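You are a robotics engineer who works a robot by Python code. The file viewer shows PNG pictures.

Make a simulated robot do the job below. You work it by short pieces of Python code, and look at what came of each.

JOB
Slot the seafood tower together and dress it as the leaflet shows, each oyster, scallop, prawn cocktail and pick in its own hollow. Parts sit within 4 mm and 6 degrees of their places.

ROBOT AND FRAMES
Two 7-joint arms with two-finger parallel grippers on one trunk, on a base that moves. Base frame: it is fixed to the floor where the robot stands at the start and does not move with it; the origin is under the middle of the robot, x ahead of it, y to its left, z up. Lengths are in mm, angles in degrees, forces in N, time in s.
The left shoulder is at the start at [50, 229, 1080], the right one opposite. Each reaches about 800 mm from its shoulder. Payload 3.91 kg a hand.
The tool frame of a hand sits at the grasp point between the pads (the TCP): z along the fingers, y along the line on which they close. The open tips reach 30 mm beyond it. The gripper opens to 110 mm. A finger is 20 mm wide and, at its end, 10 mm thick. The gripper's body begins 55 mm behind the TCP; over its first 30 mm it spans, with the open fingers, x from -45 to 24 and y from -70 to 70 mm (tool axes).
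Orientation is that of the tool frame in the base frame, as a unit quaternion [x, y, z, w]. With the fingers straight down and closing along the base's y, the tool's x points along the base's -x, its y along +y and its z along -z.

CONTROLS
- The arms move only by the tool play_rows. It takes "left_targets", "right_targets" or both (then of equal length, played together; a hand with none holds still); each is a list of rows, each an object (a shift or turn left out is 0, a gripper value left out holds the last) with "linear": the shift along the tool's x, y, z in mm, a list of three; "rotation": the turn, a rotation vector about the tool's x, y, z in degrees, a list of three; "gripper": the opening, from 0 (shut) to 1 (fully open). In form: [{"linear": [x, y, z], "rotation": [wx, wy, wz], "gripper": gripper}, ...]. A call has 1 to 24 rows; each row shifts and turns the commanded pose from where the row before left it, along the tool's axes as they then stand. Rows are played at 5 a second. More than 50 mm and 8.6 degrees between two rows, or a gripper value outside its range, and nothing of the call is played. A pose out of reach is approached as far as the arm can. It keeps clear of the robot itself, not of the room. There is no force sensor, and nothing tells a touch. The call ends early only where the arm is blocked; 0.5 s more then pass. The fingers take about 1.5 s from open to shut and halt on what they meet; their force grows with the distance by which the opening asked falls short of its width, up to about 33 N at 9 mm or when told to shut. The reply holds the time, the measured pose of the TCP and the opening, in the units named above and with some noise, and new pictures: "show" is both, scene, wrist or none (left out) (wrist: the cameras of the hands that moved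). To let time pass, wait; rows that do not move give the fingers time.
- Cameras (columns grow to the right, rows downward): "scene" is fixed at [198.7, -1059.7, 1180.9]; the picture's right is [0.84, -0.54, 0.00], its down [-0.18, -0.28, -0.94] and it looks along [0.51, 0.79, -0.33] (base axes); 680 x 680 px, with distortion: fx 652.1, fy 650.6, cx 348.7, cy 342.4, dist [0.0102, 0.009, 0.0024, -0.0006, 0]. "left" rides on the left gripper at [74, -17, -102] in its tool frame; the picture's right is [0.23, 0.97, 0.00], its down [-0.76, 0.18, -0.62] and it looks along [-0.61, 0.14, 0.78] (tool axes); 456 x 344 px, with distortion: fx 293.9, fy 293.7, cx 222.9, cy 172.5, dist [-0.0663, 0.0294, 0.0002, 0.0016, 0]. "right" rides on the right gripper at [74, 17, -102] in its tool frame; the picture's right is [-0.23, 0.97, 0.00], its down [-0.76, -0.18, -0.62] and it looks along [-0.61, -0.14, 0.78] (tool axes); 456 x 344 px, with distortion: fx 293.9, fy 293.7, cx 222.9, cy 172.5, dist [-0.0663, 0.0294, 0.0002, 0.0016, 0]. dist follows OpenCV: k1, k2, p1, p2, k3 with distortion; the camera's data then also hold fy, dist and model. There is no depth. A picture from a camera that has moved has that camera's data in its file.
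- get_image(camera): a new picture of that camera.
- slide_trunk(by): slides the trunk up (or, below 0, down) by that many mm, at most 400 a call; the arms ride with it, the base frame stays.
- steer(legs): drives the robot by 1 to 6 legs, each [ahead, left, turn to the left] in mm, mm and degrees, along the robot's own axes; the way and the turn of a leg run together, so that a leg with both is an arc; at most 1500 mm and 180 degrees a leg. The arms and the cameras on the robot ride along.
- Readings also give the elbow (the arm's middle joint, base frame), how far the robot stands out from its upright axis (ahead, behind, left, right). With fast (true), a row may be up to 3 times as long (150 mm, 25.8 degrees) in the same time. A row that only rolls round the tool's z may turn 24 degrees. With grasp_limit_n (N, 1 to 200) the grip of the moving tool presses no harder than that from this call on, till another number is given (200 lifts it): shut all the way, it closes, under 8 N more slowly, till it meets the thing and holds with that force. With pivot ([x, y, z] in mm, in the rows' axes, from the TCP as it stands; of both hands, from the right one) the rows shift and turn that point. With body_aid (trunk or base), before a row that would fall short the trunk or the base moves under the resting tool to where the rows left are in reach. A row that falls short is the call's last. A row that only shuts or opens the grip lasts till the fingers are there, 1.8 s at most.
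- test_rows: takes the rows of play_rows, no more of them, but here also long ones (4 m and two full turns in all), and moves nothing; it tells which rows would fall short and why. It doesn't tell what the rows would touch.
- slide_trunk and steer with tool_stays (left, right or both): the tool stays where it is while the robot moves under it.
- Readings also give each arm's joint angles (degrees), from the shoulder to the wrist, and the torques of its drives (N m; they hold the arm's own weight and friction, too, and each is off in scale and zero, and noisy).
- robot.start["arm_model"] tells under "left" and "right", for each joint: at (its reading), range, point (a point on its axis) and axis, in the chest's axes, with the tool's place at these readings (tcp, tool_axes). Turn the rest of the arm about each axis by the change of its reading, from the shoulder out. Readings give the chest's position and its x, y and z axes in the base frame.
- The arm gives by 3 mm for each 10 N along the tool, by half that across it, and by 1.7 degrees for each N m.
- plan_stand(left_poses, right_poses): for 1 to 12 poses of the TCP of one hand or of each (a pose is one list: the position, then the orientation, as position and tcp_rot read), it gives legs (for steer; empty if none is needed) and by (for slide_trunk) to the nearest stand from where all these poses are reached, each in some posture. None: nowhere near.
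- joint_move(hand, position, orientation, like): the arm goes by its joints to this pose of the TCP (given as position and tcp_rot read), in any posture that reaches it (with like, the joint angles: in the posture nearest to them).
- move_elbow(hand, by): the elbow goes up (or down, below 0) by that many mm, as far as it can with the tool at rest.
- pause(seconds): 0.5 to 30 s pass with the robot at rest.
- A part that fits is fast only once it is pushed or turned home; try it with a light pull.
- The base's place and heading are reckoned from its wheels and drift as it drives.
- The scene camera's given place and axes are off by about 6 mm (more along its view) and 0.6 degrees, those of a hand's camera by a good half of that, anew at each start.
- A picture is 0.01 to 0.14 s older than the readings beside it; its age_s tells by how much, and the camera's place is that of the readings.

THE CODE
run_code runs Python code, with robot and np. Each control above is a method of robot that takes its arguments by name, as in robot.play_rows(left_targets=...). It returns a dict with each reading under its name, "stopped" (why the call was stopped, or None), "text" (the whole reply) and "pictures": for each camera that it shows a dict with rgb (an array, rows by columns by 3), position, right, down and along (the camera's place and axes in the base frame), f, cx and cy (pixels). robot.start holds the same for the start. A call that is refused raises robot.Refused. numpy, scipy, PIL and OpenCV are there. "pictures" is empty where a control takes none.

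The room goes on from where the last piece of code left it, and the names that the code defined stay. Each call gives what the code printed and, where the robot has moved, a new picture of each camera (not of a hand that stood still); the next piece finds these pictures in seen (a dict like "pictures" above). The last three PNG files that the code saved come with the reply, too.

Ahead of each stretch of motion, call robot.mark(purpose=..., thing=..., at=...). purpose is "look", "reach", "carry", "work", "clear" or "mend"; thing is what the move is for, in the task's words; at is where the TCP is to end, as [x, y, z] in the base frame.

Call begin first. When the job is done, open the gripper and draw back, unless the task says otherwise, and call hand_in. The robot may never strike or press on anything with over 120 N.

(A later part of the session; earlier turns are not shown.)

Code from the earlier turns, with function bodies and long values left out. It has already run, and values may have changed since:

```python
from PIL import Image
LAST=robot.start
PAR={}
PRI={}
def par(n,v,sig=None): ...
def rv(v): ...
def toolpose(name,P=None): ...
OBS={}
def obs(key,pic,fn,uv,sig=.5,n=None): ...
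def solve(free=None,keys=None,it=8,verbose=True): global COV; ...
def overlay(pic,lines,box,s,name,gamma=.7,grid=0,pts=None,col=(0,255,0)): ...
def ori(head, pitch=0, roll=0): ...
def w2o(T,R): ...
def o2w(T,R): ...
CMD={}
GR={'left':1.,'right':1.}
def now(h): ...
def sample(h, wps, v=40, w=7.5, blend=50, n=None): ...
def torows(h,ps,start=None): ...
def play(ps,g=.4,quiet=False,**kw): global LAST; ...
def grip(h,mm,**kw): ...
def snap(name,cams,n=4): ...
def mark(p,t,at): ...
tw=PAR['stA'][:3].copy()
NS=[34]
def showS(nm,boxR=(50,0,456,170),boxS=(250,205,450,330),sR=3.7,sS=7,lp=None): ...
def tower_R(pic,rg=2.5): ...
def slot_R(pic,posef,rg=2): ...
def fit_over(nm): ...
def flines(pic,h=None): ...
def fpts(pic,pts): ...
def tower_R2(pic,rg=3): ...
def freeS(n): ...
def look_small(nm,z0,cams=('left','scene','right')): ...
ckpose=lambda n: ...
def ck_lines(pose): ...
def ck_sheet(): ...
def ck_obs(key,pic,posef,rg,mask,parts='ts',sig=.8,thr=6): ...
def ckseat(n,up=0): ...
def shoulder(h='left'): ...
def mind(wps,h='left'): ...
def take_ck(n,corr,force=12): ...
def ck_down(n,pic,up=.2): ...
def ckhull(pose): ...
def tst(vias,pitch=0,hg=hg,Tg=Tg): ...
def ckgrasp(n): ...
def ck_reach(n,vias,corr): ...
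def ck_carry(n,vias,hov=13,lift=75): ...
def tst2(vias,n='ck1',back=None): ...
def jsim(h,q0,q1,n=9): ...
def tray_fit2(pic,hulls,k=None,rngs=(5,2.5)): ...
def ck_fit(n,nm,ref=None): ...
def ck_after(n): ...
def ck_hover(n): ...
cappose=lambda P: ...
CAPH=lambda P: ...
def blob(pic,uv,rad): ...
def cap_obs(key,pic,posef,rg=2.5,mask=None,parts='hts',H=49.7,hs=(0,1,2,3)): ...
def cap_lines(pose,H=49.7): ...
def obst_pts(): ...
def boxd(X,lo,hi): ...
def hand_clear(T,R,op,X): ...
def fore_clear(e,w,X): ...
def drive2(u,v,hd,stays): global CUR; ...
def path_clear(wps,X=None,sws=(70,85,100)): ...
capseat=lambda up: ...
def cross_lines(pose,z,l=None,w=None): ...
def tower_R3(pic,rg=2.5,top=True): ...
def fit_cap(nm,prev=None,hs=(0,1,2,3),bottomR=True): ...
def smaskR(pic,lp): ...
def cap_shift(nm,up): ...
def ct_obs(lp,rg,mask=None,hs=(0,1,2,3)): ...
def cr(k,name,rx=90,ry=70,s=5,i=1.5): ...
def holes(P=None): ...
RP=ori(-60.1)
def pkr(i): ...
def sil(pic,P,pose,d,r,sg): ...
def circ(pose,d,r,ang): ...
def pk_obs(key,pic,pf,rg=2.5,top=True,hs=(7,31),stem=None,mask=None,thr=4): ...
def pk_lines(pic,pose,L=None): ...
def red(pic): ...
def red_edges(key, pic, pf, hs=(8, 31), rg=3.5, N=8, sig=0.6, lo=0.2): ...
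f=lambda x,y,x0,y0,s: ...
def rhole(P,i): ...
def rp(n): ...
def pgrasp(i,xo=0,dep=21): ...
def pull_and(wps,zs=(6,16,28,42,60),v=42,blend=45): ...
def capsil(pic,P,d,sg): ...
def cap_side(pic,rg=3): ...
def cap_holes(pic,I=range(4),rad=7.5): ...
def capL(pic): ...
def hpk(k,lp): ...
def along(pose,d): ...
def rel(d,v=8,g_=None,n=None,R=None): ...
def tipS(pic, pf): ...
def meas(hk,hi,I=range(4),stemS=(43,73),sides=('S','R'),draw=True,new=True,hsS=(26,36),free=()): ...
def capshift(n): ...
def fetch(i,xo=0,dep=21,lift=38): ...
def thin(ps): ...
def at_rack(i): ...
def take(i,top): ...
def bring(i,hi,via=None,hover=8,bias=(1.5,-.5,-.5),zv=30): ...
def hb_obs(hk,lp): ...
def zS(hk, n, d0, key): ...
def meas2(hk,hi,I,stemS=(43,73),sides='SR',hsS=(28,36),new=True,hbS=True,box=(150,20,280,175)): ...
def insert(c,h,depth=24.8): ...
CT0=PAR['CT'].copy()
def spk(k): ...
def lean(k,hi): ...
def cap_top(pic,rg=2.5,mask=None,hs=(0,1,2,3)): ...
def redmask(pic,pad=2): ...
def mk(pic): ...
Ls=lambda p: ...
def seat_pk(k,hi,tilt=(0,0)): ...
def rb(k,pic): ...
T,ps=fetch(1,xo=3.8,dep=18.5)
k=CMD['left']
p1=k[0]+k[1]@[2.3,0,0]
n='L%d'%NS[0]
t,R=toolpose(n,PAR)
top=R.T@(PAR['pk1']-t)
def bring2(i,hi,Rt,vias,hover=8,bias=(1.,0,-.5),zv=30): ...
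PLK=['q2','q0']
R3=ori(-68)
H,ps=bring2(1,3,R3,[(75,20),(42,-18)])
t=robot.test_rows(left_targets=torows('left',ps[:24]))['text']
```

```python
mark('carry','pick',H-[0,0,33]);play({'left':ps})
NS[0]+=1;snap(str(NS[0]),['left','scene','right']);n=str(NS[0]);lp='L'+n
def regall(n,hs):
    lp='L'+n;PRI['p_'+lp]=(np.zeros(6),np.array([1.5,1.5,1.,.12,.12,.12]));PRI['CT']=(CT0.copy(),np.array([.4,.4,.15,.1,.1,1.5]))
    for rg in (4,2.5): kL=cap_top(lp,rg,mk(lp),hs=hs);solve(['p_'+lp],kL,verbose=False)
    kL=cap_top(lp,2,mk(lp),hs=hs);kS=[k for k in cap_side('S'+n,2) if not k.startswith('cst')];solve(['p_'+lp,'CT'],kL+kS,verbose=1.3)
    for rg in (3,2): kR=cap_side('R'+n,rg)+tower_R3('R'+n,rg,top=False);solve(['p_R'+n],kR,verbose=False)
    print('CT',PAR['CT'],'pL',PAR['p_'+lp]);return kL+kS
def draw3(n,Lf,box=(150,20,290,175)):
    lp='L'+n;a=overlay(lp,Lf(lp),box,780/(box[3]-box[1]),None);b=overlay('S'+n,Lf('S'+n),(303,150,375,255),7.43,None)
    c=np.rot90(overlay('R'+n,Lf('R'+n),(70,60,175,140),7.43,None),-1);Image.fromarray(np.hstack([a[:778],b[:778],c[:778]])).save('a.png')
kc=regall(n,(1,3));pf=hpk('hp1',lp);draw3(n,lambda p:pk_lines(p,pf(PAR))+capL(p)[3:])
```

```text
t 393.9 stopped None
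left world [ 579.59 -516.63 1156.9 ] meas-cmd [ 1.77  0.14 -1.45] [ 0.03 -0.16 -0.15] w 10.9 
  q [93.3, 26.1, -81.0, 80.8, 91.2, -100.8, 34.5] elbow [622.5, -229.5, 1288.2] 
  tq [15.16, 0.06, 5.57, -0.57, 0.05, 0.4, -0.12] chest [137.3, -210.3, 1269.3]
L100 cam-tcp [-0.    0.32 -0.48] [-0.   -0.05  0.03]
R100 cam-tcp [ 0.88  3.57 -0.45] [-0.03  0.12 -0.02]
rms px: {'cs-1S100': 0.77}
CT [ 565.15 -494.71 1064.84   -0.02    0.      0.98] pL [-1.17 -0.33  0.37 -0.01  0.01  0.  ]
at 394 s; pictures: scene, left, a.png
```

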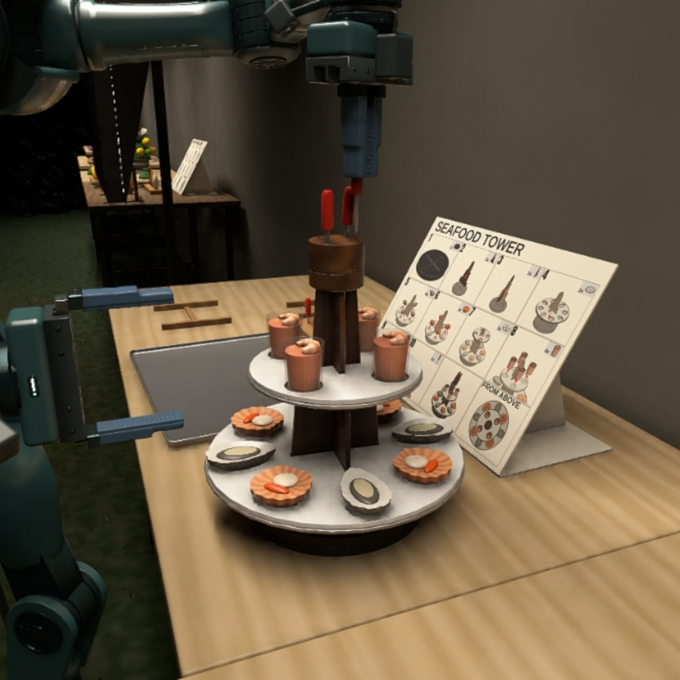

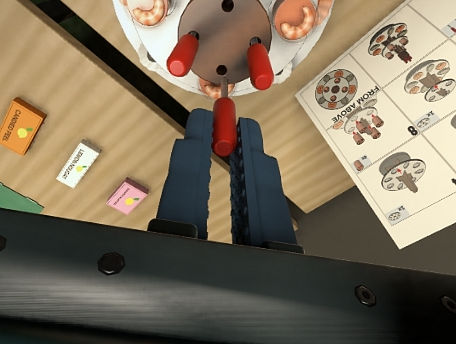

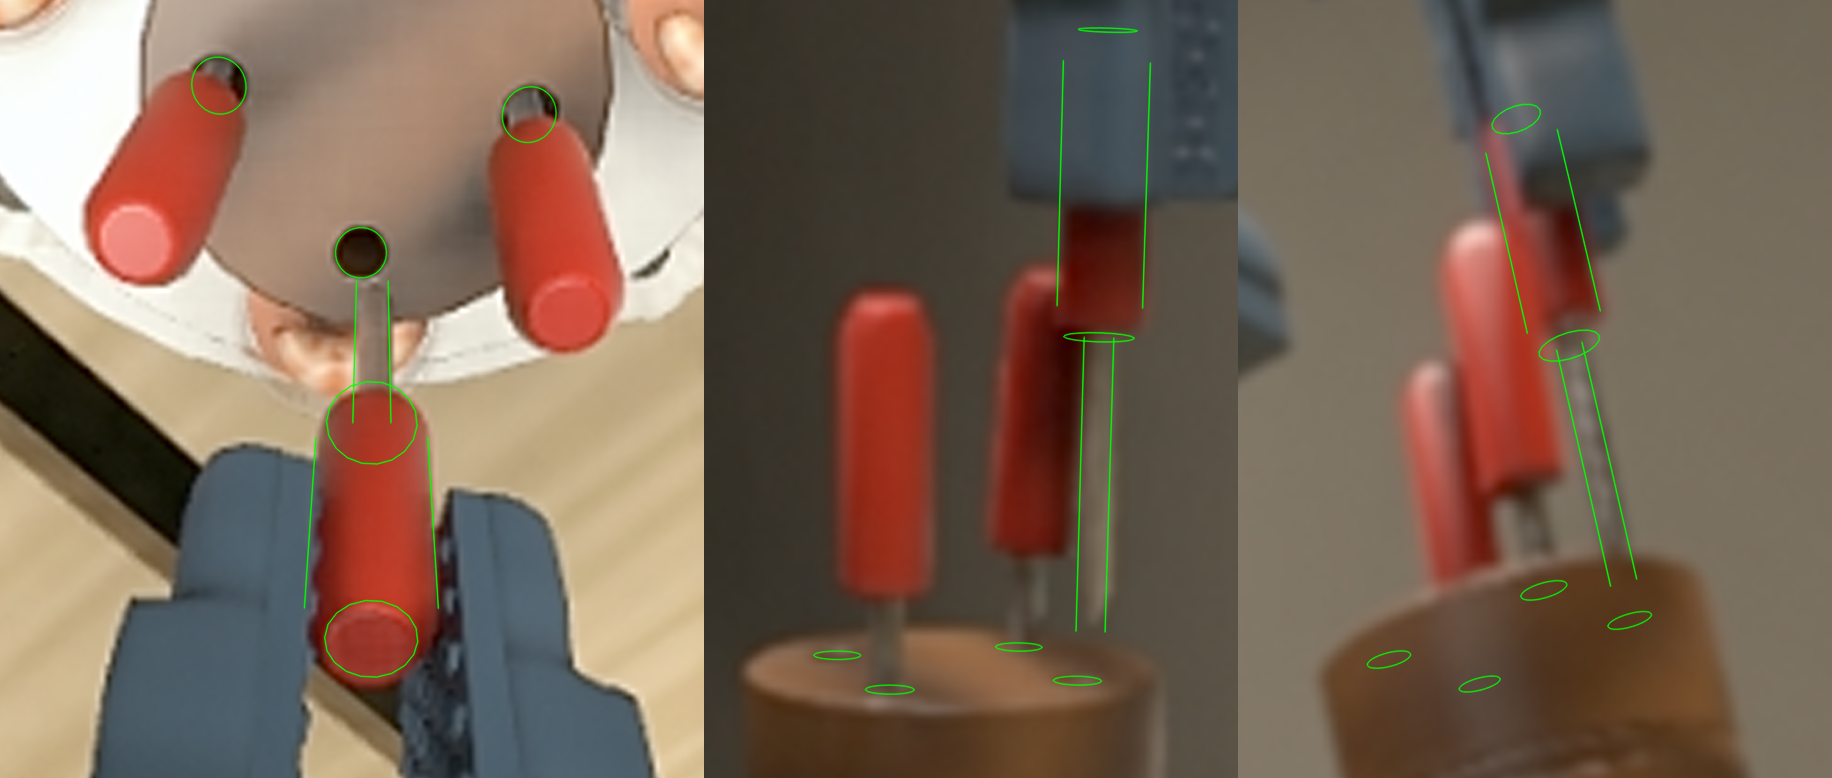

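```python
def fit_held(hk,n,hi,kc,Sstem=(43,73),Shs=(28,37),Rstem=(44,66),zq=None,skip=()):
    lp='L'+n;pf=hpk(hk,lp)
    for it in range(4):
        ks=pk_obs(hk,'S'+n,pf,rg=1.8,top=False,hs=Shs,stem=Sstem,thr=2.2)
        kr=pk_obs(hk,'R'+n,pf,rg=2.2,top=False,hs=None,stem=Rstem,thr=2.) if Rstem else []
        for k in kr: OBS[k]['sig']=1.2
        ks+=kr+pk_obs(hk,lp,pf,rg=1.8,top=True,hs=None,stem=(56,74),thr=2.5)+hb_obs(hk,lp)
        if zq is not None:
            obs(hk+'zS'+n,'S'+n,lambda P:along(pf(P),P['pkd'][2]),zq[0],.4,np.array([[0,1.]]));obs(hk+'tS'+n,'S'+n,lambda P:along(pf(P),P['pkd'][4]),zq[1],.5);ks+=[hk+'zS'+n,hk+'tS'+n]
        ks=[k for k in ks if k[len(hk):] not in skip]
        solve([hk,'p_'+lp,'CT'],kc+ks,verbose=it==3)
    P_=pf(PAR);tip=along(P_,PAR['pkd'][4]);e=tip-holes()[hi]
    print(hk,PAR[hk],COV[hk],'\n tip-hole',e,'axis deg',np.degrees(P_[1][:2,2]));draw3(n,lambda p:pk_lines(p,pf(PAR))+capL(p)[3:]);return e
fS=lambda x,y,x0=704:(303+(x-x0)/7.43-.5,150+y/7.43-.5)
e=fit_held('hp1',n,3,kc,zq=(fS(1099,327),fS(1094,627)))
```

```text
rms px: {'ctpL100': 0.18, 'che1L100': 0.18, 'che3L100': 0.12, 'cs1S100': 0.08, 'cs-1S100': 0.77, 'hp1h1S100': 0.17, 'hp1h-1S100': 0.1, 'hp1s1S100': 0.39, 'hp1s-1S100': 0.16, 'hp1s1R100': 1.14, 'hp1s-1R100': 0.77, 'hp1tL100': 0.46, 'hp1s1L100': 0.41, 'hp1s-1L100': 0.22, 'hp1bL100': 0.19, 'hp1zS100': 0.25, 'hp1tS100': 0.34}
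hp1 [ 4.4   0.03  5.05 -0.18  0.76] [0.29 0.1  0.43 0.11 0.23] 
 tip-hole [ 2.48 -0.46  7.71] axis deg [-0.03 -0.75]
at 394 s; pictures: a.png
```

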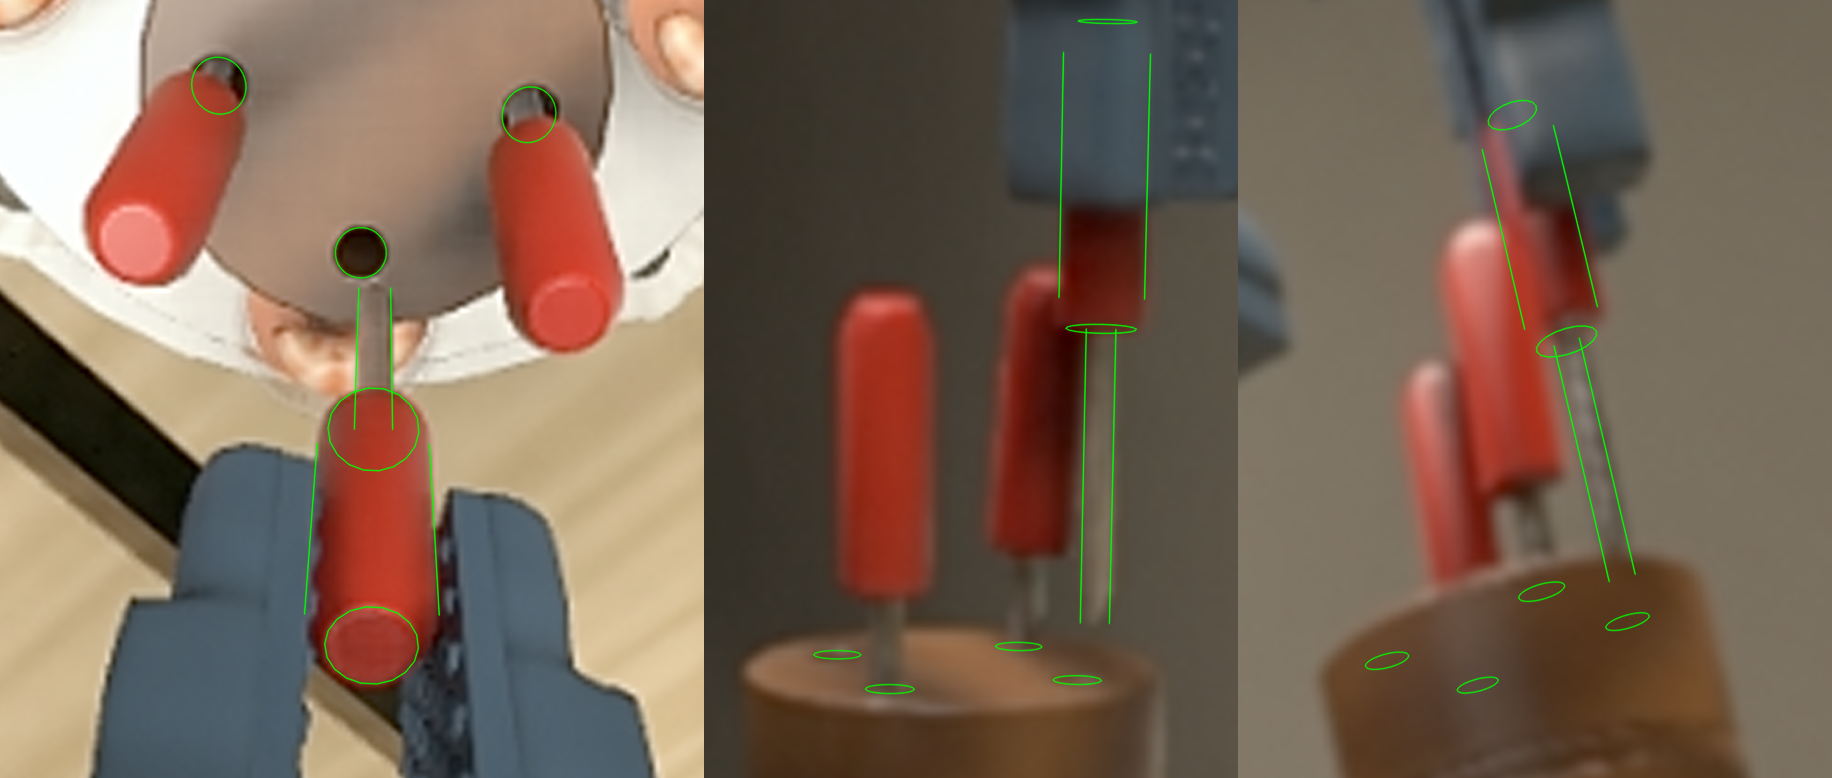

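```python
rel([-2.4,.55,-5.5],v=3,n=2);print(LAST['left_position'],CMD['left'][0])
NS[0]+=1;snap(str(NS[0]),['left','scene','right']);n=str(NS[0]);lp='L'+n
def fixheld(hk,sig=(.2,.1,.3,.12,.2)): PRI[hk]=(PAR[hk].copy(),np.array(sig))
fixheld('hp1');kc=regall(n,(1,));e=fit_held('hp1',n,3,kc,Sstem=(56,70),Shs=None,Rstem=(44,62))
```

```text
[568.1, -524.2, 1153.2] [ 567.14 -523.4  1152.27]
L101 cam-tcp [ 0.49  1.32 -0.58] [0.03 0.02 0.07]
R101 cam-tcp [ 0.88  3.57 -0.45] [-0.02  0.11 -0.01]
rms px: {'cs-1S101': 0.78}
CT [ 565.16 -494.68 1064.89   -0.03   -0.01    0.87] pL [-1.23 -0.74 -1.59 -0.01  0.01  0.  ]
rms px: {'ctpL101': 0.64, 'che1L101': 0.36, 'cs1S101': 0.08, 'cs-1S101': 0.78, 'hp1s1S101': 0.23, 'hp1s-1S101': 0.07, 'hp1s1R101': 1.1, 'hp1s-1R101': 0.83, 'hp1tL101': 0.42, 'hp1s1L101': 0.46, 'hp1s-1L101': 0.31, 'hp1bL101': 0.16}
hp1 [ 4.41 -0.    4.99 -0.15  0.75] [0.13 0.06 0.21 0.08 0.14] 
 tip-hole [ 0.32 -1.01  2.1 ] axis deg [-0.02 -0.6 ]
at 395 s; pictures: scene, left, a.png
```

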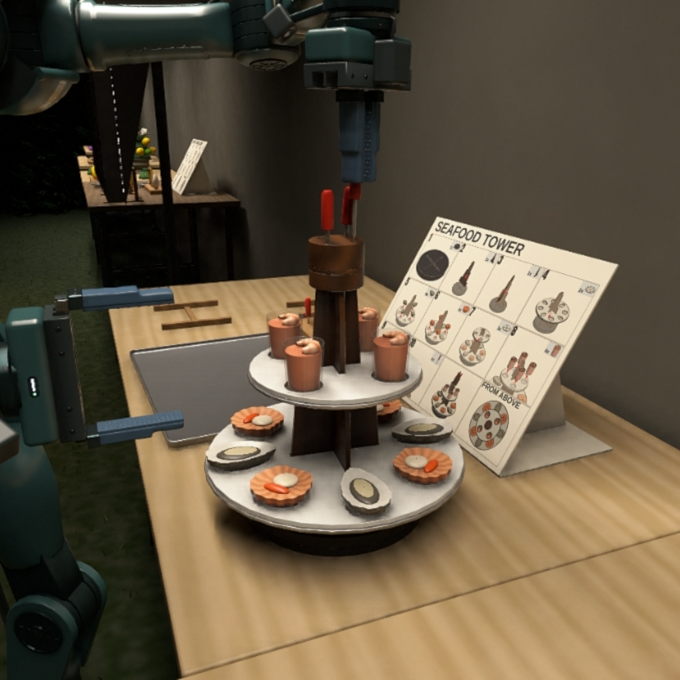

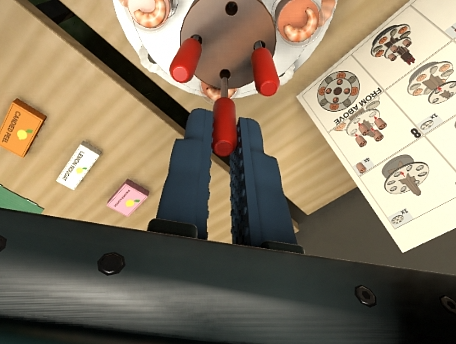

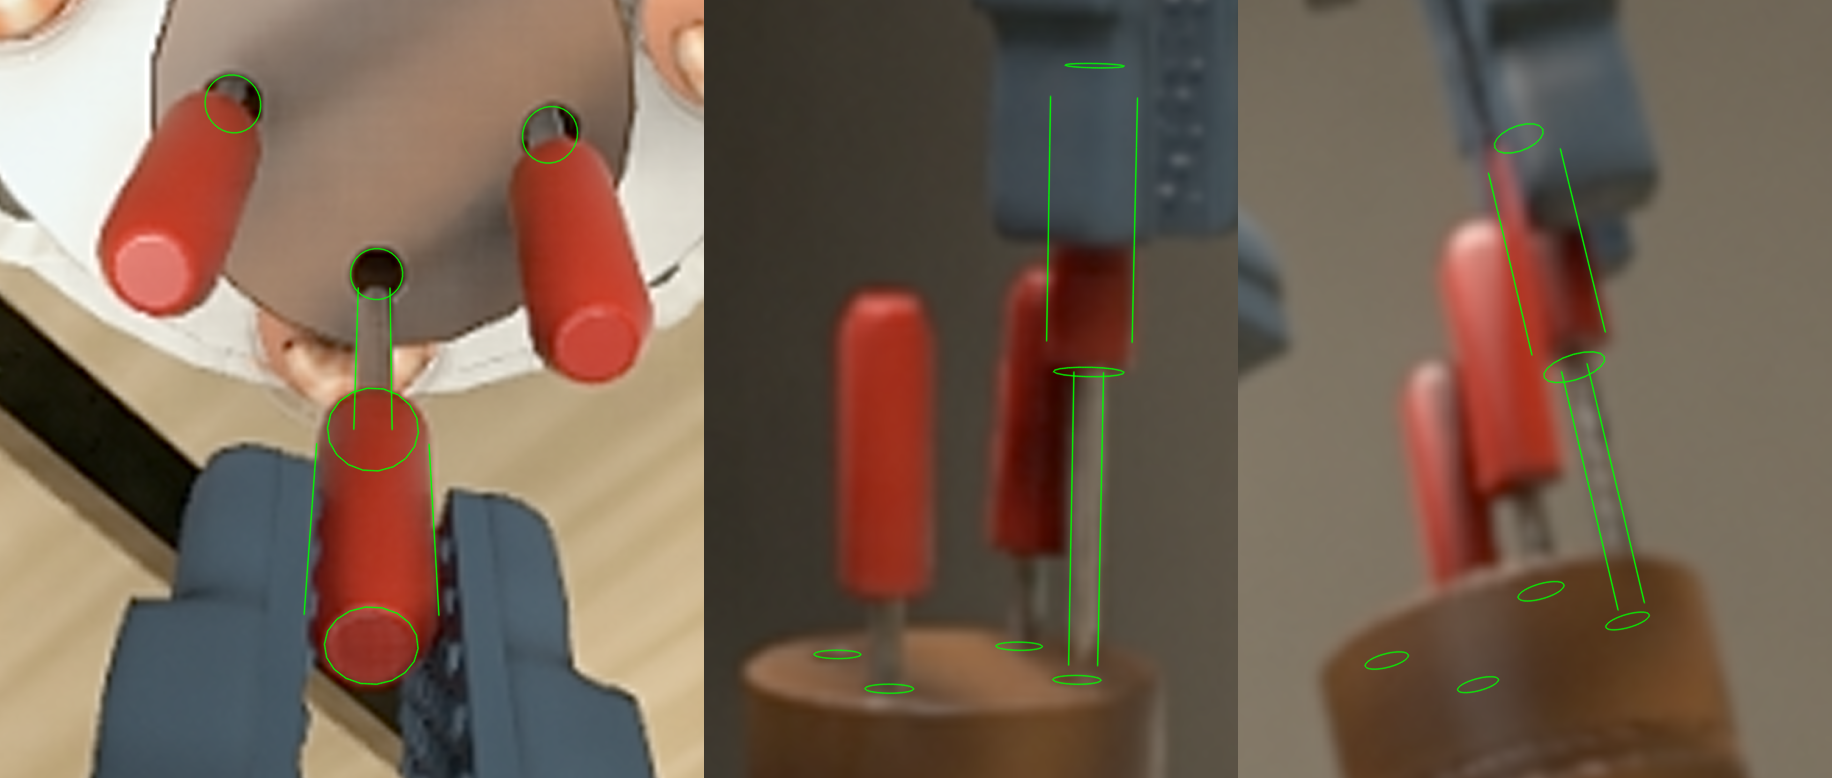

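```python
def fclear(lp,w,shift=(0,0)):
    t,R=toolpose(lp,PAR);t=t+np.r_[shift,0];o=[]
    for q in PLK:
        c=R.T@(spk(q)(PAR)[0]-t);dx=max(abs(c[0])-10,0);y=abs(c[1]);dy=max(w/2-y,y-(w/2+9.5),0);o.append((q,np.round(c[:2],1),round(np.hypot(dx,dy)-5.7,1)))
    return o
print(fclear(lp,11,(-.2,.8)),fclear(lp,20,(-.2,.8)))
def insert(c,h,depth=25):
    k=CMD['left'];D=h+depth;z0=min(5.,h-.3);zs=[z0*.5,z0] if h>4 else [z0]
    zs+=[z for z in (h-.3,h+3,h+7,h+11.5,h+16,h+20,h+23) if z>z0+1]+[D]
    co=w2o(now('left')[0]+np.r_[c,0],RP)[0]-k[0]
    return play({'left':[(k[0]+co*min(1,z/z0)-[0,0,z],k[1],0.) for z in zs]},g=0)
if min(x[2] for x in fclear(lp,11,(-.2,.8)))>2.5:
    insert([-.2,.8],2.1)
    NS[0]+=1;snap(str(NS[0]),['left','scene','right']);n=str(NS[0]);lp='L'+n;fixheld('hp1');kc=regall(n,(1,));e=fit_held('hp1',n,3,kc,Sstem=(42,50),Shs=None,Rstem=None)
```

```text
[('q2', array([ 20.4, -24.7]), np.float64(8.6)), ('q0', array([22.1, 16.8]), np.float64(6.5))] [('q2', array([ 20.4, -24.7]), np.float64(6.0)), ('q0', array([22.1, 16.8]), np.float64(6.4))]
t 396.7 stopped None
left world [ 576.18 -515.88 1126.7 ] meas-cmd [ 0.24 -0.51  1.53] [ 0.02 -0.1  -0.09] w 10.9 
  q [90.2, 26.6, -81.9, 82.8, 89.0, -98.0, 35.5] elbow [620.0, -229.1, 1276.3] 
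  tq [14.8, 0.13, 5.32, -0.75, 0.05, 0.38, -0.18] chest [137.2, -210.2, 1269.3]
L102 cam-tcp [ 0.18 -1.   -0.19] [ 0.06 -0.02 -0.02]
R102 cam-tcp [ 0.9   3.57 -0.55] [-0.02  0.11 -0.02]
rms px: {}
CT [ 564.92 -494.59 1064.87   -0.02    0.02   -0.71] pL [-1.3  -0.95 -1.   -0.01 -0.    0.01]
rms px: {'ctpL102': 0.5, 'che1L102': 0.44, 'cs1S102': 0.36, 'cs-1S102': 0.42, 'hp1s1S102': 0.41, 'hp1s-1S102': 0.26, 'hp1tL102': 0.44, 'hp1s1L102': 0.18, 'hp1s-1L102': 1.11, 'hp1bL102': 0.19}
hp1 [ 4.37 -0.01  4.98 -0.18  0.73] [0.13 0.06 0.21 0.09 0.14] 
 tip-hole [ -1.    -0.48 -24.11] axis deg [-0.03 -0.75]
at 397 s; pictures: scene, left, a.png
```

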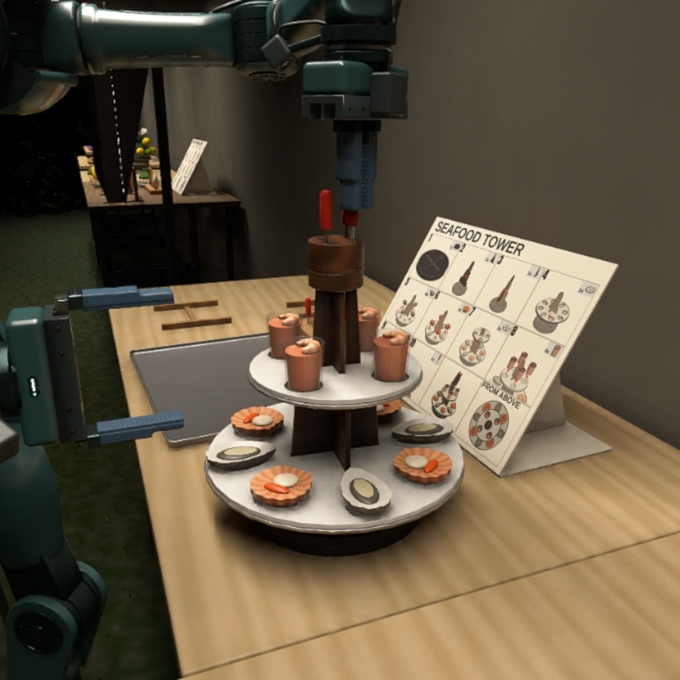

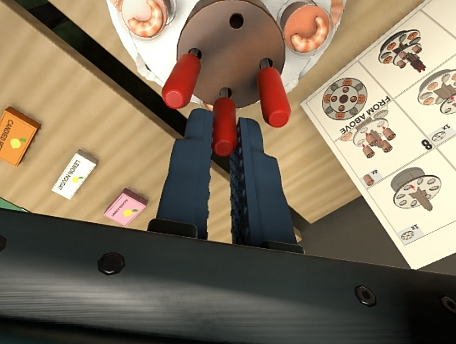

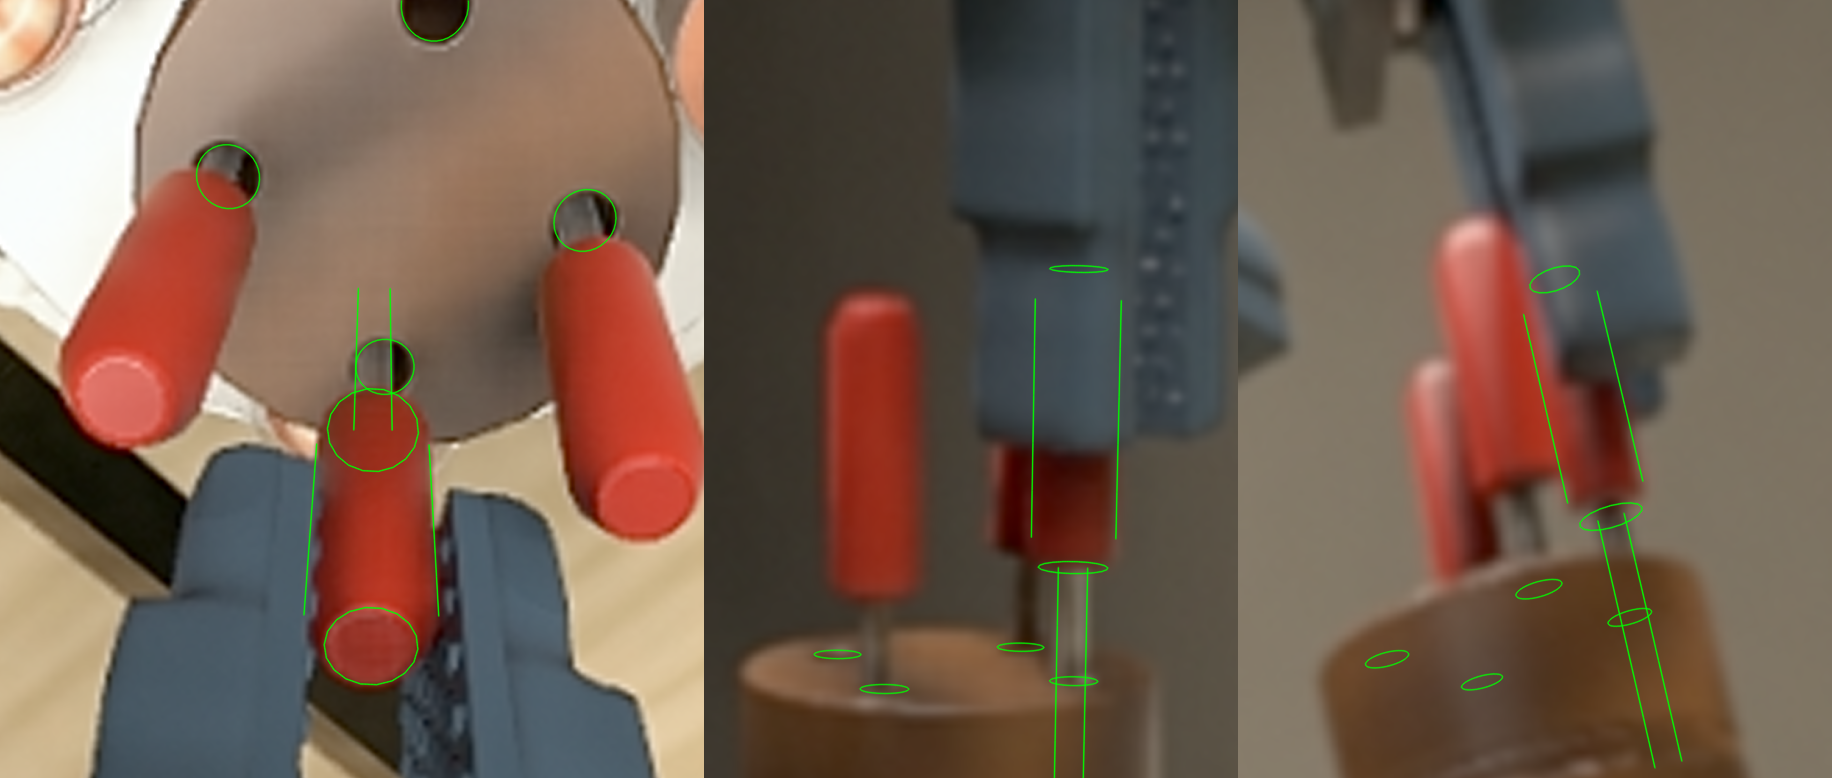

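```python
rel([1.1,.55,-1.5],n=1);print(LAST['left_position'],CMD['left'][0])
NS[0]+=1;snap(str(NS[0]),['left','scene','right']);n=str(NS[0]);lp='L'+n;CT0=PAR['CT'].copy();kc=regall(n,(1,));e=fit_held('hp1',n,3,kc,Sstem=(42,49),Shs=None,Rstem=None)
```

```text
[569.2, -521.8, 1124.9] [ 568.07 -522.06 1123.67]
L103 cam-tcp [ 0.28 -0.33 -0.14] [ 0.01 -0.12  0.03]
R103 cam-tcp [ 0.88  3.57 -0.45] [-0.02  0.11 -0.02]
rms px: {}
CT [ 565.   -494.53 1064.88   -0.01    0.03   -0.89] pL [-1.66 -1.34 -0.33 -0.01  0.01  0.01]
rms px: {'ctpL103': 0.62, 'che1L103': 0.47, 'cs1S103': 0.32, 'cs-1S103': 0.4, 'hp1s1S103': 0.8, 'hp1s-1S103': 0.02, 'hp1tL103': 0.43, 'hp1s1L103': 0.55, 'hp1s-1L103': 0.87, 'hp1bL103': 0.19}
hp1 [ 4.33 -0.01  5.05 -0.17  0.69] [0.13 0.06 0.2  0.09 0.14] 
 tip-hole [  0.94   0.28 -25.48] axis deg [-0.   -0.57]
at 397 s; pictures: scene, a.png
```

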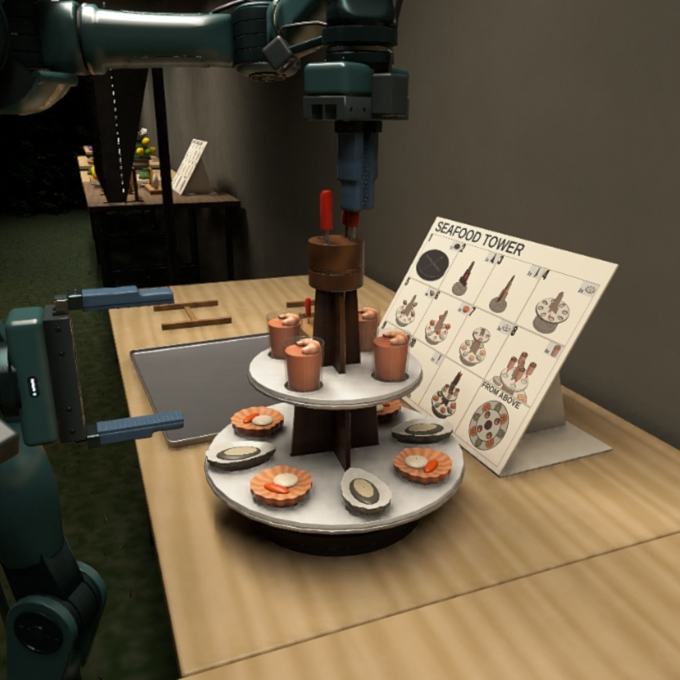

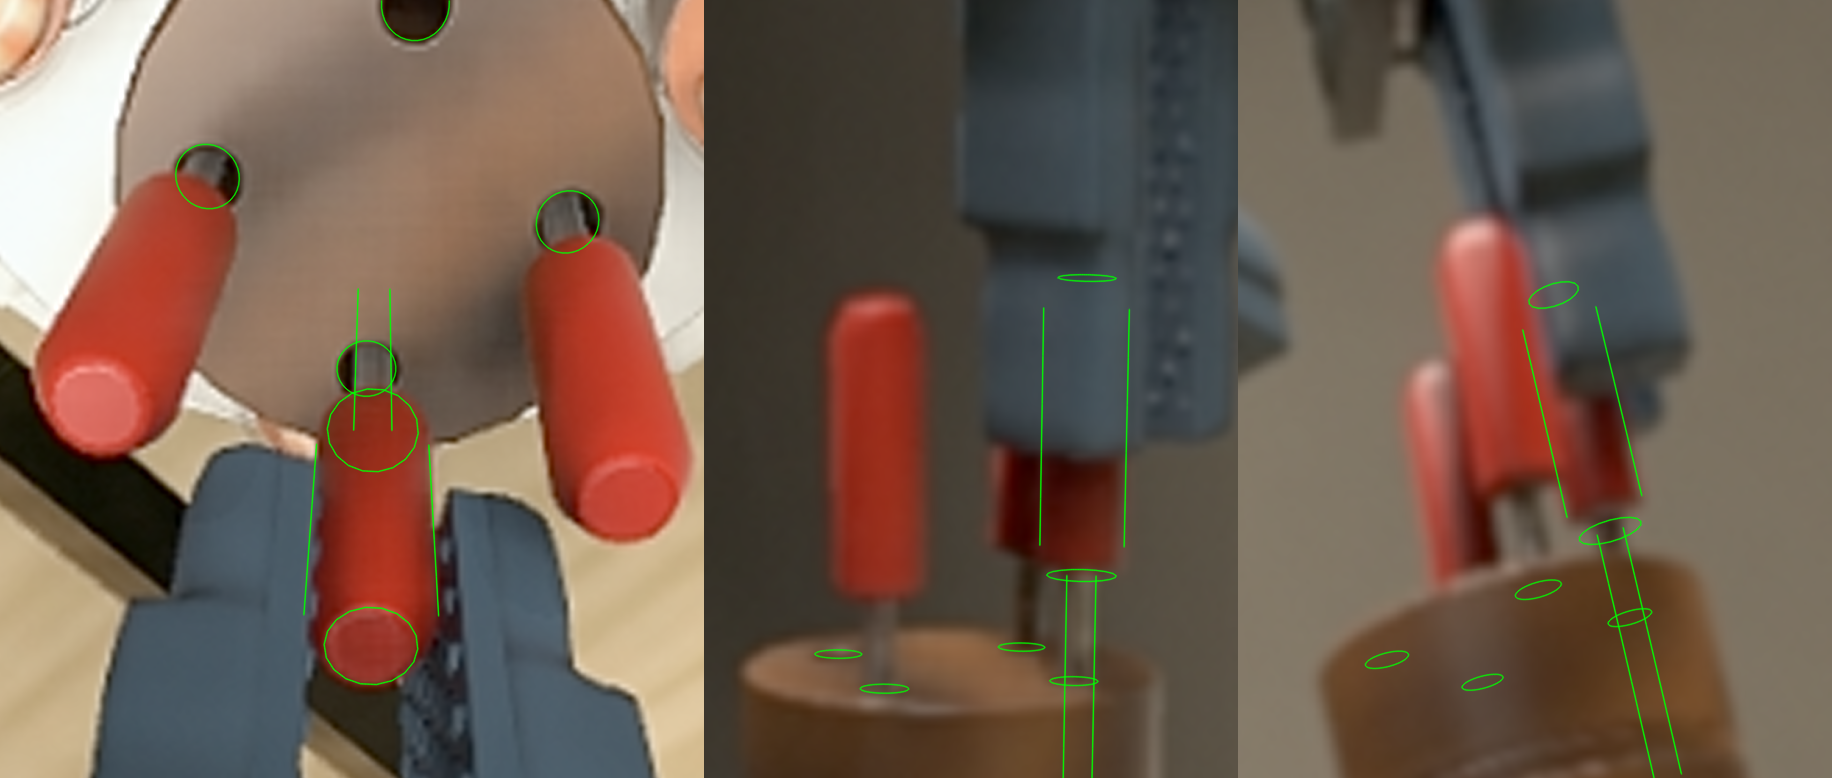

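```python
mark('clear','pick',now('left')[0]+[0,0,45]);grip('left',22,g=0,quiet=True)
NS[0]+=1;snap(str(NS[0]),['left','scene','right'],n=6)
NS[0]+=1;snap(str(NS[0]),['left','scene','right']);n=str(NS[0]);lp='L'+n;CT0=PAR['CT'].copy();kc=regall(n,(1,))
seat_pk('q3',3)
for q,hi in(('q2',2),('q0',0)): tl=PAR[q][3:].copy();seat_pk(q,hi);PAR[q][3:]=tl
draw3(n,lambda p:sum([pk_lines(p,spk(q)(PAR),52) for q in('q2','q0','q3')],[])+capL(p)[3:])
```

```text
L104 cam-tcp [ 0.28 -0.33 -0.14] [ 0.01 -0.12  0.03]
R104 cam-tcp [ 0.9   3.57 -0.55] [-0.02  0.11 -0.02]
L105 cam-tcp [ 0.28 -0.33 -0.14] [ 0.01 -0.12  0.03]
R105 cam-tcp [ 0.9   3.57 -0.55] [-0.02  0.11 -0.02]
rms px: {'cs-1S105': 0.85}
CT [ 565.14 -494.45 1064.9    -0.      0.04   -0.26] pL [-1.28 -1.19 -0.7  -0.02  0.01 -0.  ]
at 398 s; pictures: scene, left, a.png
```

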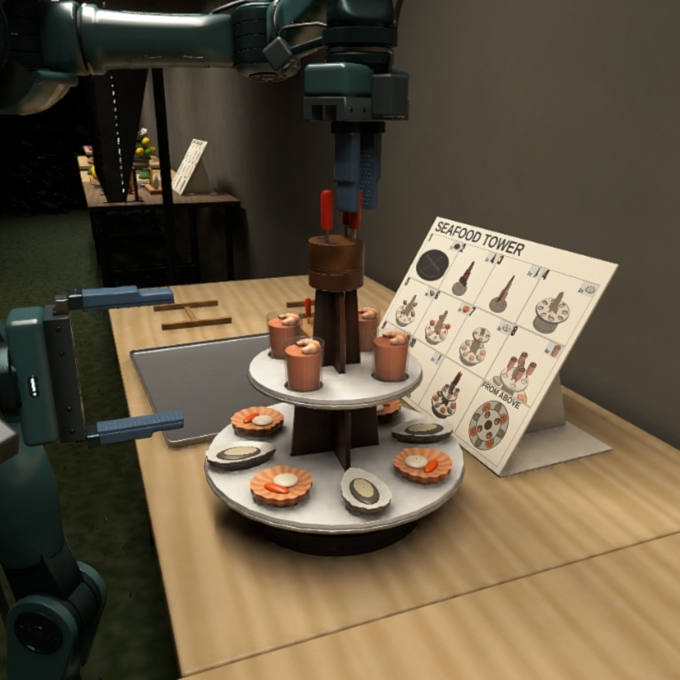

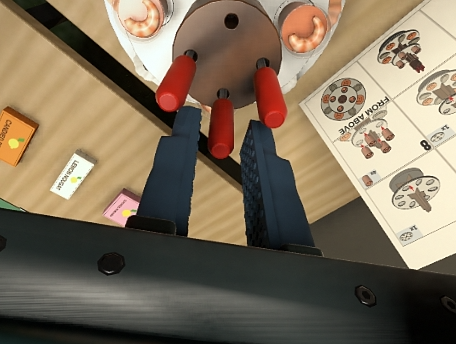

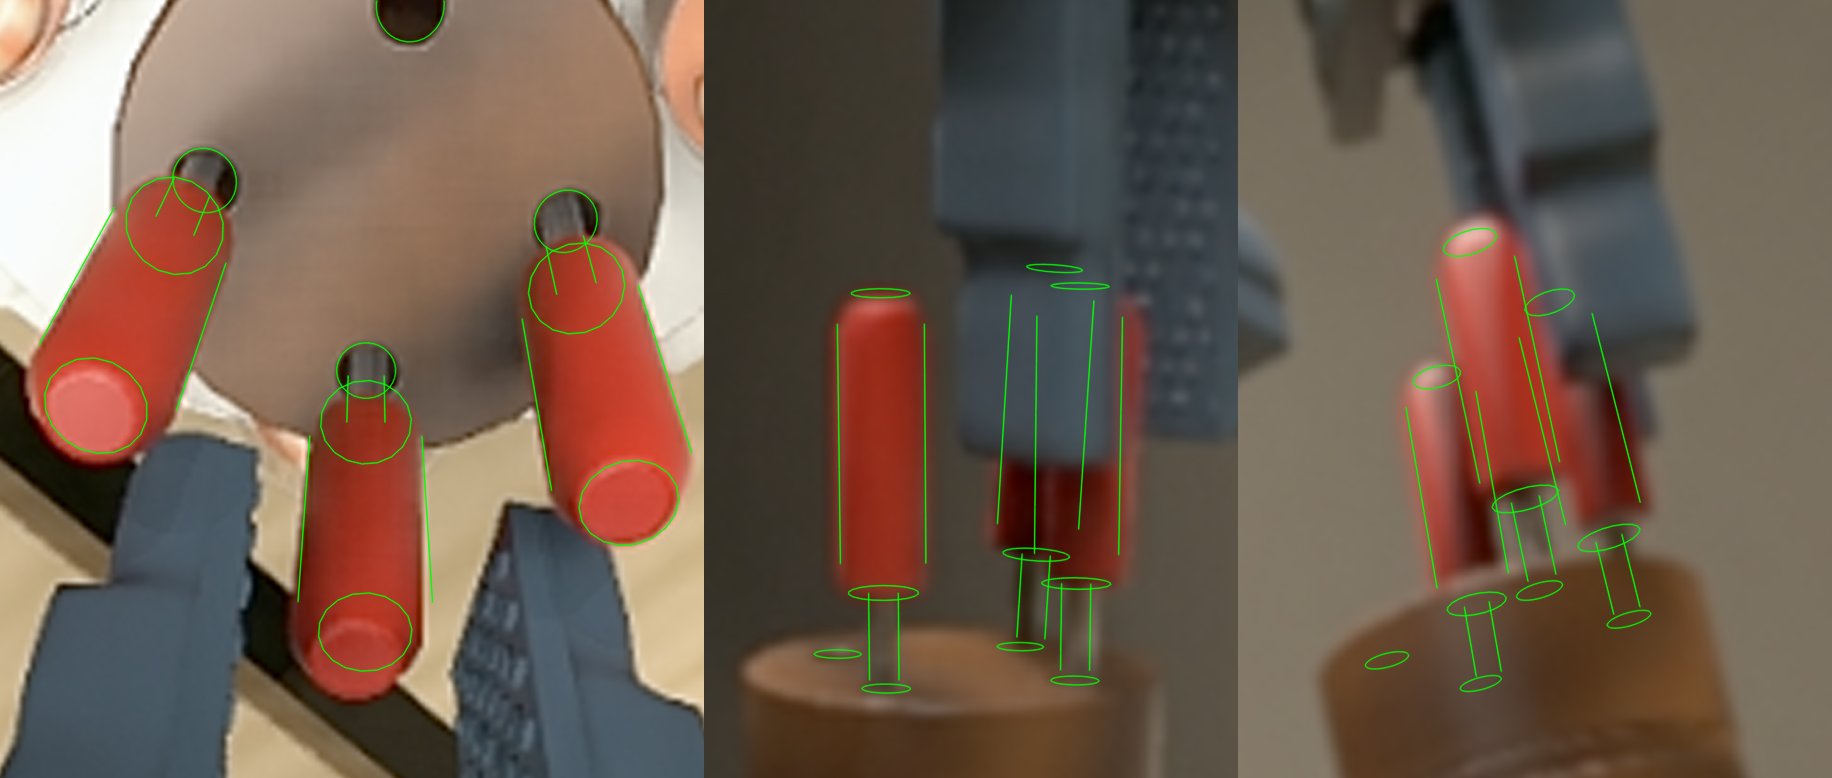

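```python
obs('q3t0'+lp,lp,lambda P:spk('q3')(P)[0],(150+356/5.03-.5,20+655/5.03-.5),.7);solve(['q3'],['q3t0'+lp],verbose=False)
for it in range(3):
    ks=[]
    for q in('q2','q0','q3'): ks+=pk_obs(q,lp,spk(q),rg=2.2,hs=(9,34))+rb(q,lp)
    ks+=pk_obs('q2','S'+n,spk('q2'),rg=2,top=False,hs=(9,35),stem=(42,48),thr=2)
    solve(['q2','q0','q3'],ks,verbose=1.3 if it==2 else False)
lean('q2',2);lean('q0',0);lean('q3',3);PLK=['q2','q0','q3'];print(fclear(lp,22))
def fetch2(i,xo=0,dep=21):
    T0,Rn=now('left');T=pgrasp(i,xo,dep)+[-1.3,-.3,-.5];d=T[:2]-T0[:2];d/=np.linalg.norm(d)
    keep=CMD['left'];g0=GR['left'];ps=[(keep[0]+[0,0,z],keep[1],g0) for z in (10,28)]
    CMD['left']=(ps[-1][0],ps[-1][1])
    try: ps+=sample('left',[(T0+[0,0,56],Rn,g0),(np.r_[T0[:2]+d*110,T0[2]+48],Rn,30/110),(T+[0,0,105],RP,30/110),(T+[0,0,45],RP,30/110)],v=46,blend=30)[:-1]
    finally: CMD['left']=keep
    To,R_=w2o(T,RP);z0=ps[-1][0][2]-To[2];ps+=[(To+[0,0,z],R_,30/110) for z in (38,24,13,5,0) if z<z0-8]
    return T,ps
T,ps=fetch2(0,xo=-4.8,dep=19);t=robot.test_rows(left_targets=torows('left',ps[:24]))['text'];print(len(ps),T,t,np.round([o2w(p[0],p[1])[0] for p in ps[:5]+ps[-7:]]))
```

```text
rms px: {}
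q2 lean 3.4 deg towards -120 tip [  0.09   0.74 -26.47] rim [-0.69 -0.63] mid [-1.06 -1.28] top [-2.27 -3.41 53.39]
q0 lean 3.6 deg towards -63 tip [ -0.13   0.4  -26.56] rim [ 0.63 -1.1 ] mid [ 0.99 -1.81] top [ 2.18 -4.13 53.27]
q3 lean 1.6 deg towards -92 tip [  0.94  -0.44 -26.52] rim [ 0.92 -1.16] mid [ 0.91 -1.5 ] top [ 0.87 -2.63 53.45]
[('q2', array([ 19.4, -25.1]), np.float64(4.8)), ('q0', array([21.5, 16.5]), np.float64(5.8)), ('q3', array([ 2.3, -0.8]), np.float64(4.5))]
24 [831.63  45.29 843.4 ] every row is in reach [[ 577. -515. 1134.]
 [ 577. -515. 1152.]
 [ 578. -512. 1175.]
 [ 595. -476. 1177.]
 [ 613. -436. 1173.]
 [ 828.   38.  945.]
 [ 832.   45.  906.]
 [ 832.   45.  881.]
 [ 832.   45.  867.]
 [ 832.   45.  856.]
 [ 832.   45.  848.]
 [ 832.   45.  843.]]
at 398 s; pictures: scene
```

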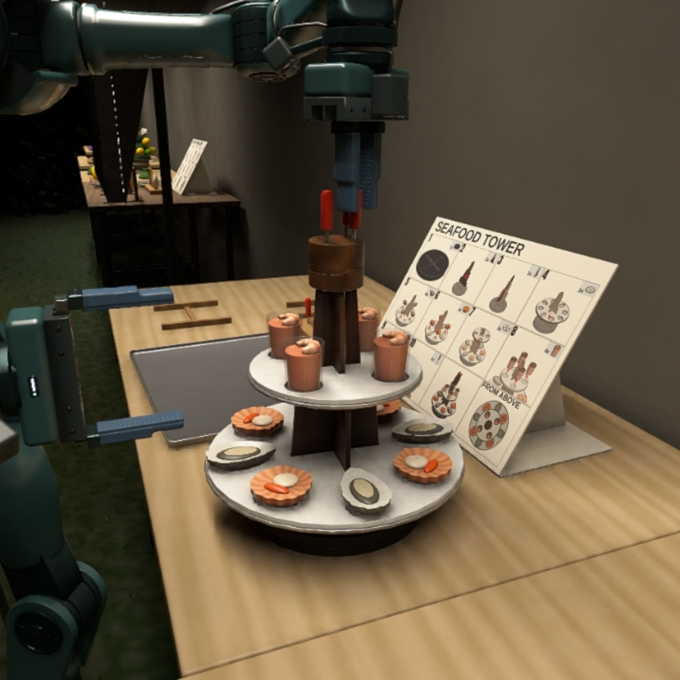

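```python
T,ps=fetch2(0,xo=-3.8,dep=19);mark('reach','pick',T);play({'left':ps});hT=at_rack(0)
n='L%d'%NS[0];overlay(n,pk_lines(n,pkr(0)(PAR),54)+[circ((rhole(PAR,j),np.eye(3)),0,3.2,np.arange(0,361,20.)) for j in range(4)],(80,40,330,240),4,'a.png')
```

```text
t 403.1 stopped None
left world [832.1   44.16 841.8 ] meas-cmd [-0.03 -0.27 -1.6 ] [-0.3   0.17 -0.07] w 29.7 
  q [61.3, 80.8, -112.0, 55.1, 121.0, -47.8, -49.7] elbow [606.8, 62.4, 1227.4] 
  tq [4.87, 6.66, 3.06, -3.41, 0.16, 0.28, -0.18] chest [135.3, -211.4, 1266.9]
L106 cam-tcp [-0.62  0.51 -2.14] [0.   0.1  0.02]
p [-0.99 -0.13 -0.63 -0.   -0.   -0.  ] top in tool [-3.93 -0.51  5.55] hole in tool [-3.1   3.01 59.39]
at 403 s; pictures: scene, left, a.png
```

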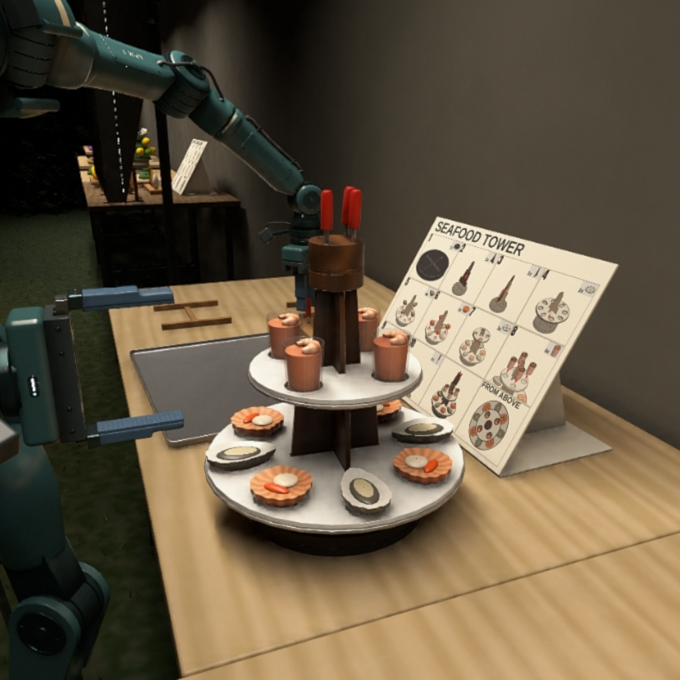

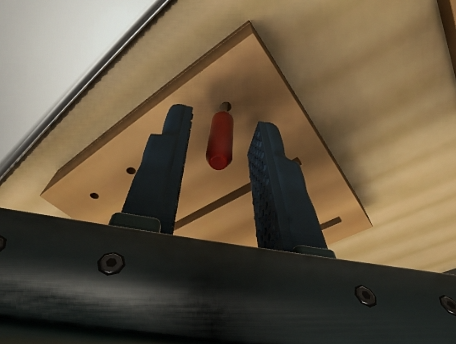

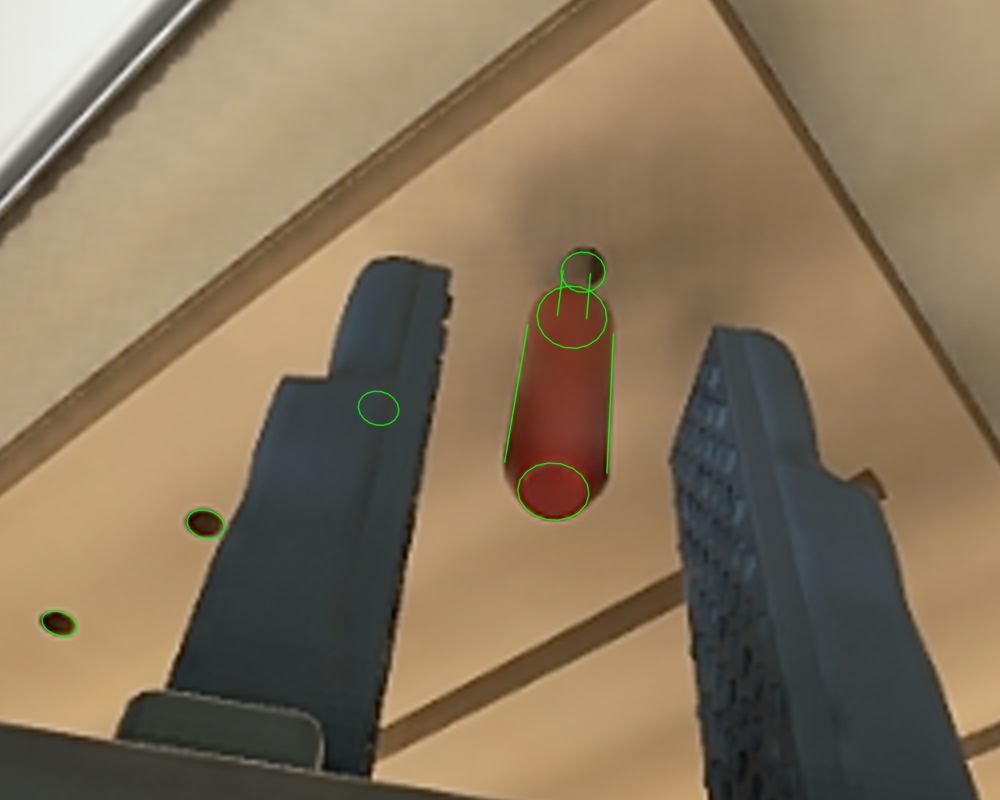

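```python
k=CMD['left'];p1=k[0]+k[1]@[0,2.3,0]
play({'left':[(p1,k[1],30/110),(p1,k[1],0.)]},g=0,grasp_limit_n=8)
NS[0]+=1;snap(str(NS[0]),['left']);n='L%d'%NS[0]
par('hp0',[-3.9,0,5.,0,.9],[1.5,.3,1.2,.6,1.5])
overlay(n,pk_lines(n,hpk('hp0',n)(PAR),54),(150,70,300,200),6,'a.png')
H,ps=bring2(0,1,RP,[(20,95),(0,40)],bias=(.8,.3,0));print(len(ps),H,np.round([o2w(p[0],p[1])[0] for p in ps[-9:]]))
t=robot.test_rows(left_targets=torows('left',ps[:24]))['text'];print(t)
```

```text
t 404.7 stopped None
left world [832.58  45.47 843.9 ] meas-cmd [-1.53  0.03  1.14] [-0.18  0.1  -0.04] w 11.0 
  q [61.0, 80.8, -111.8, 54.6, 121.4, -48.0, -50.2] elbow [602.0, 61.8, 1227.0] 
  tq [5.52, 6.85, 2.34, -3.28, 0.07, 0.34, -0.19] chest [135.3, -211.4, 1266.9]
L107 cam-tcp [-0.61  1.55 -1.45] [0.02 0.08 0.06]
q2 min dist 31.4
q0 min dist 29.7
q3 min dist 40.7
lowest tip over cap 1072.9088116052744
24 [ 555.57 -475.14 1157.9 ] [[ 620. -307. 1147.]
 [ 599. -341. 1166.]
 [ 579. -375. 1183.]
 [ 563. -415. 1188.]
 [ 556. -458. 1188.]
 [ 556. -475. 1188.]
 [ 556. -475. 1173.]
 [ 556. -475. 1163.]
 [ 556. -475. 1158.]]
every row is in reach
at 405 s; pictures: scene, left, a.png
```

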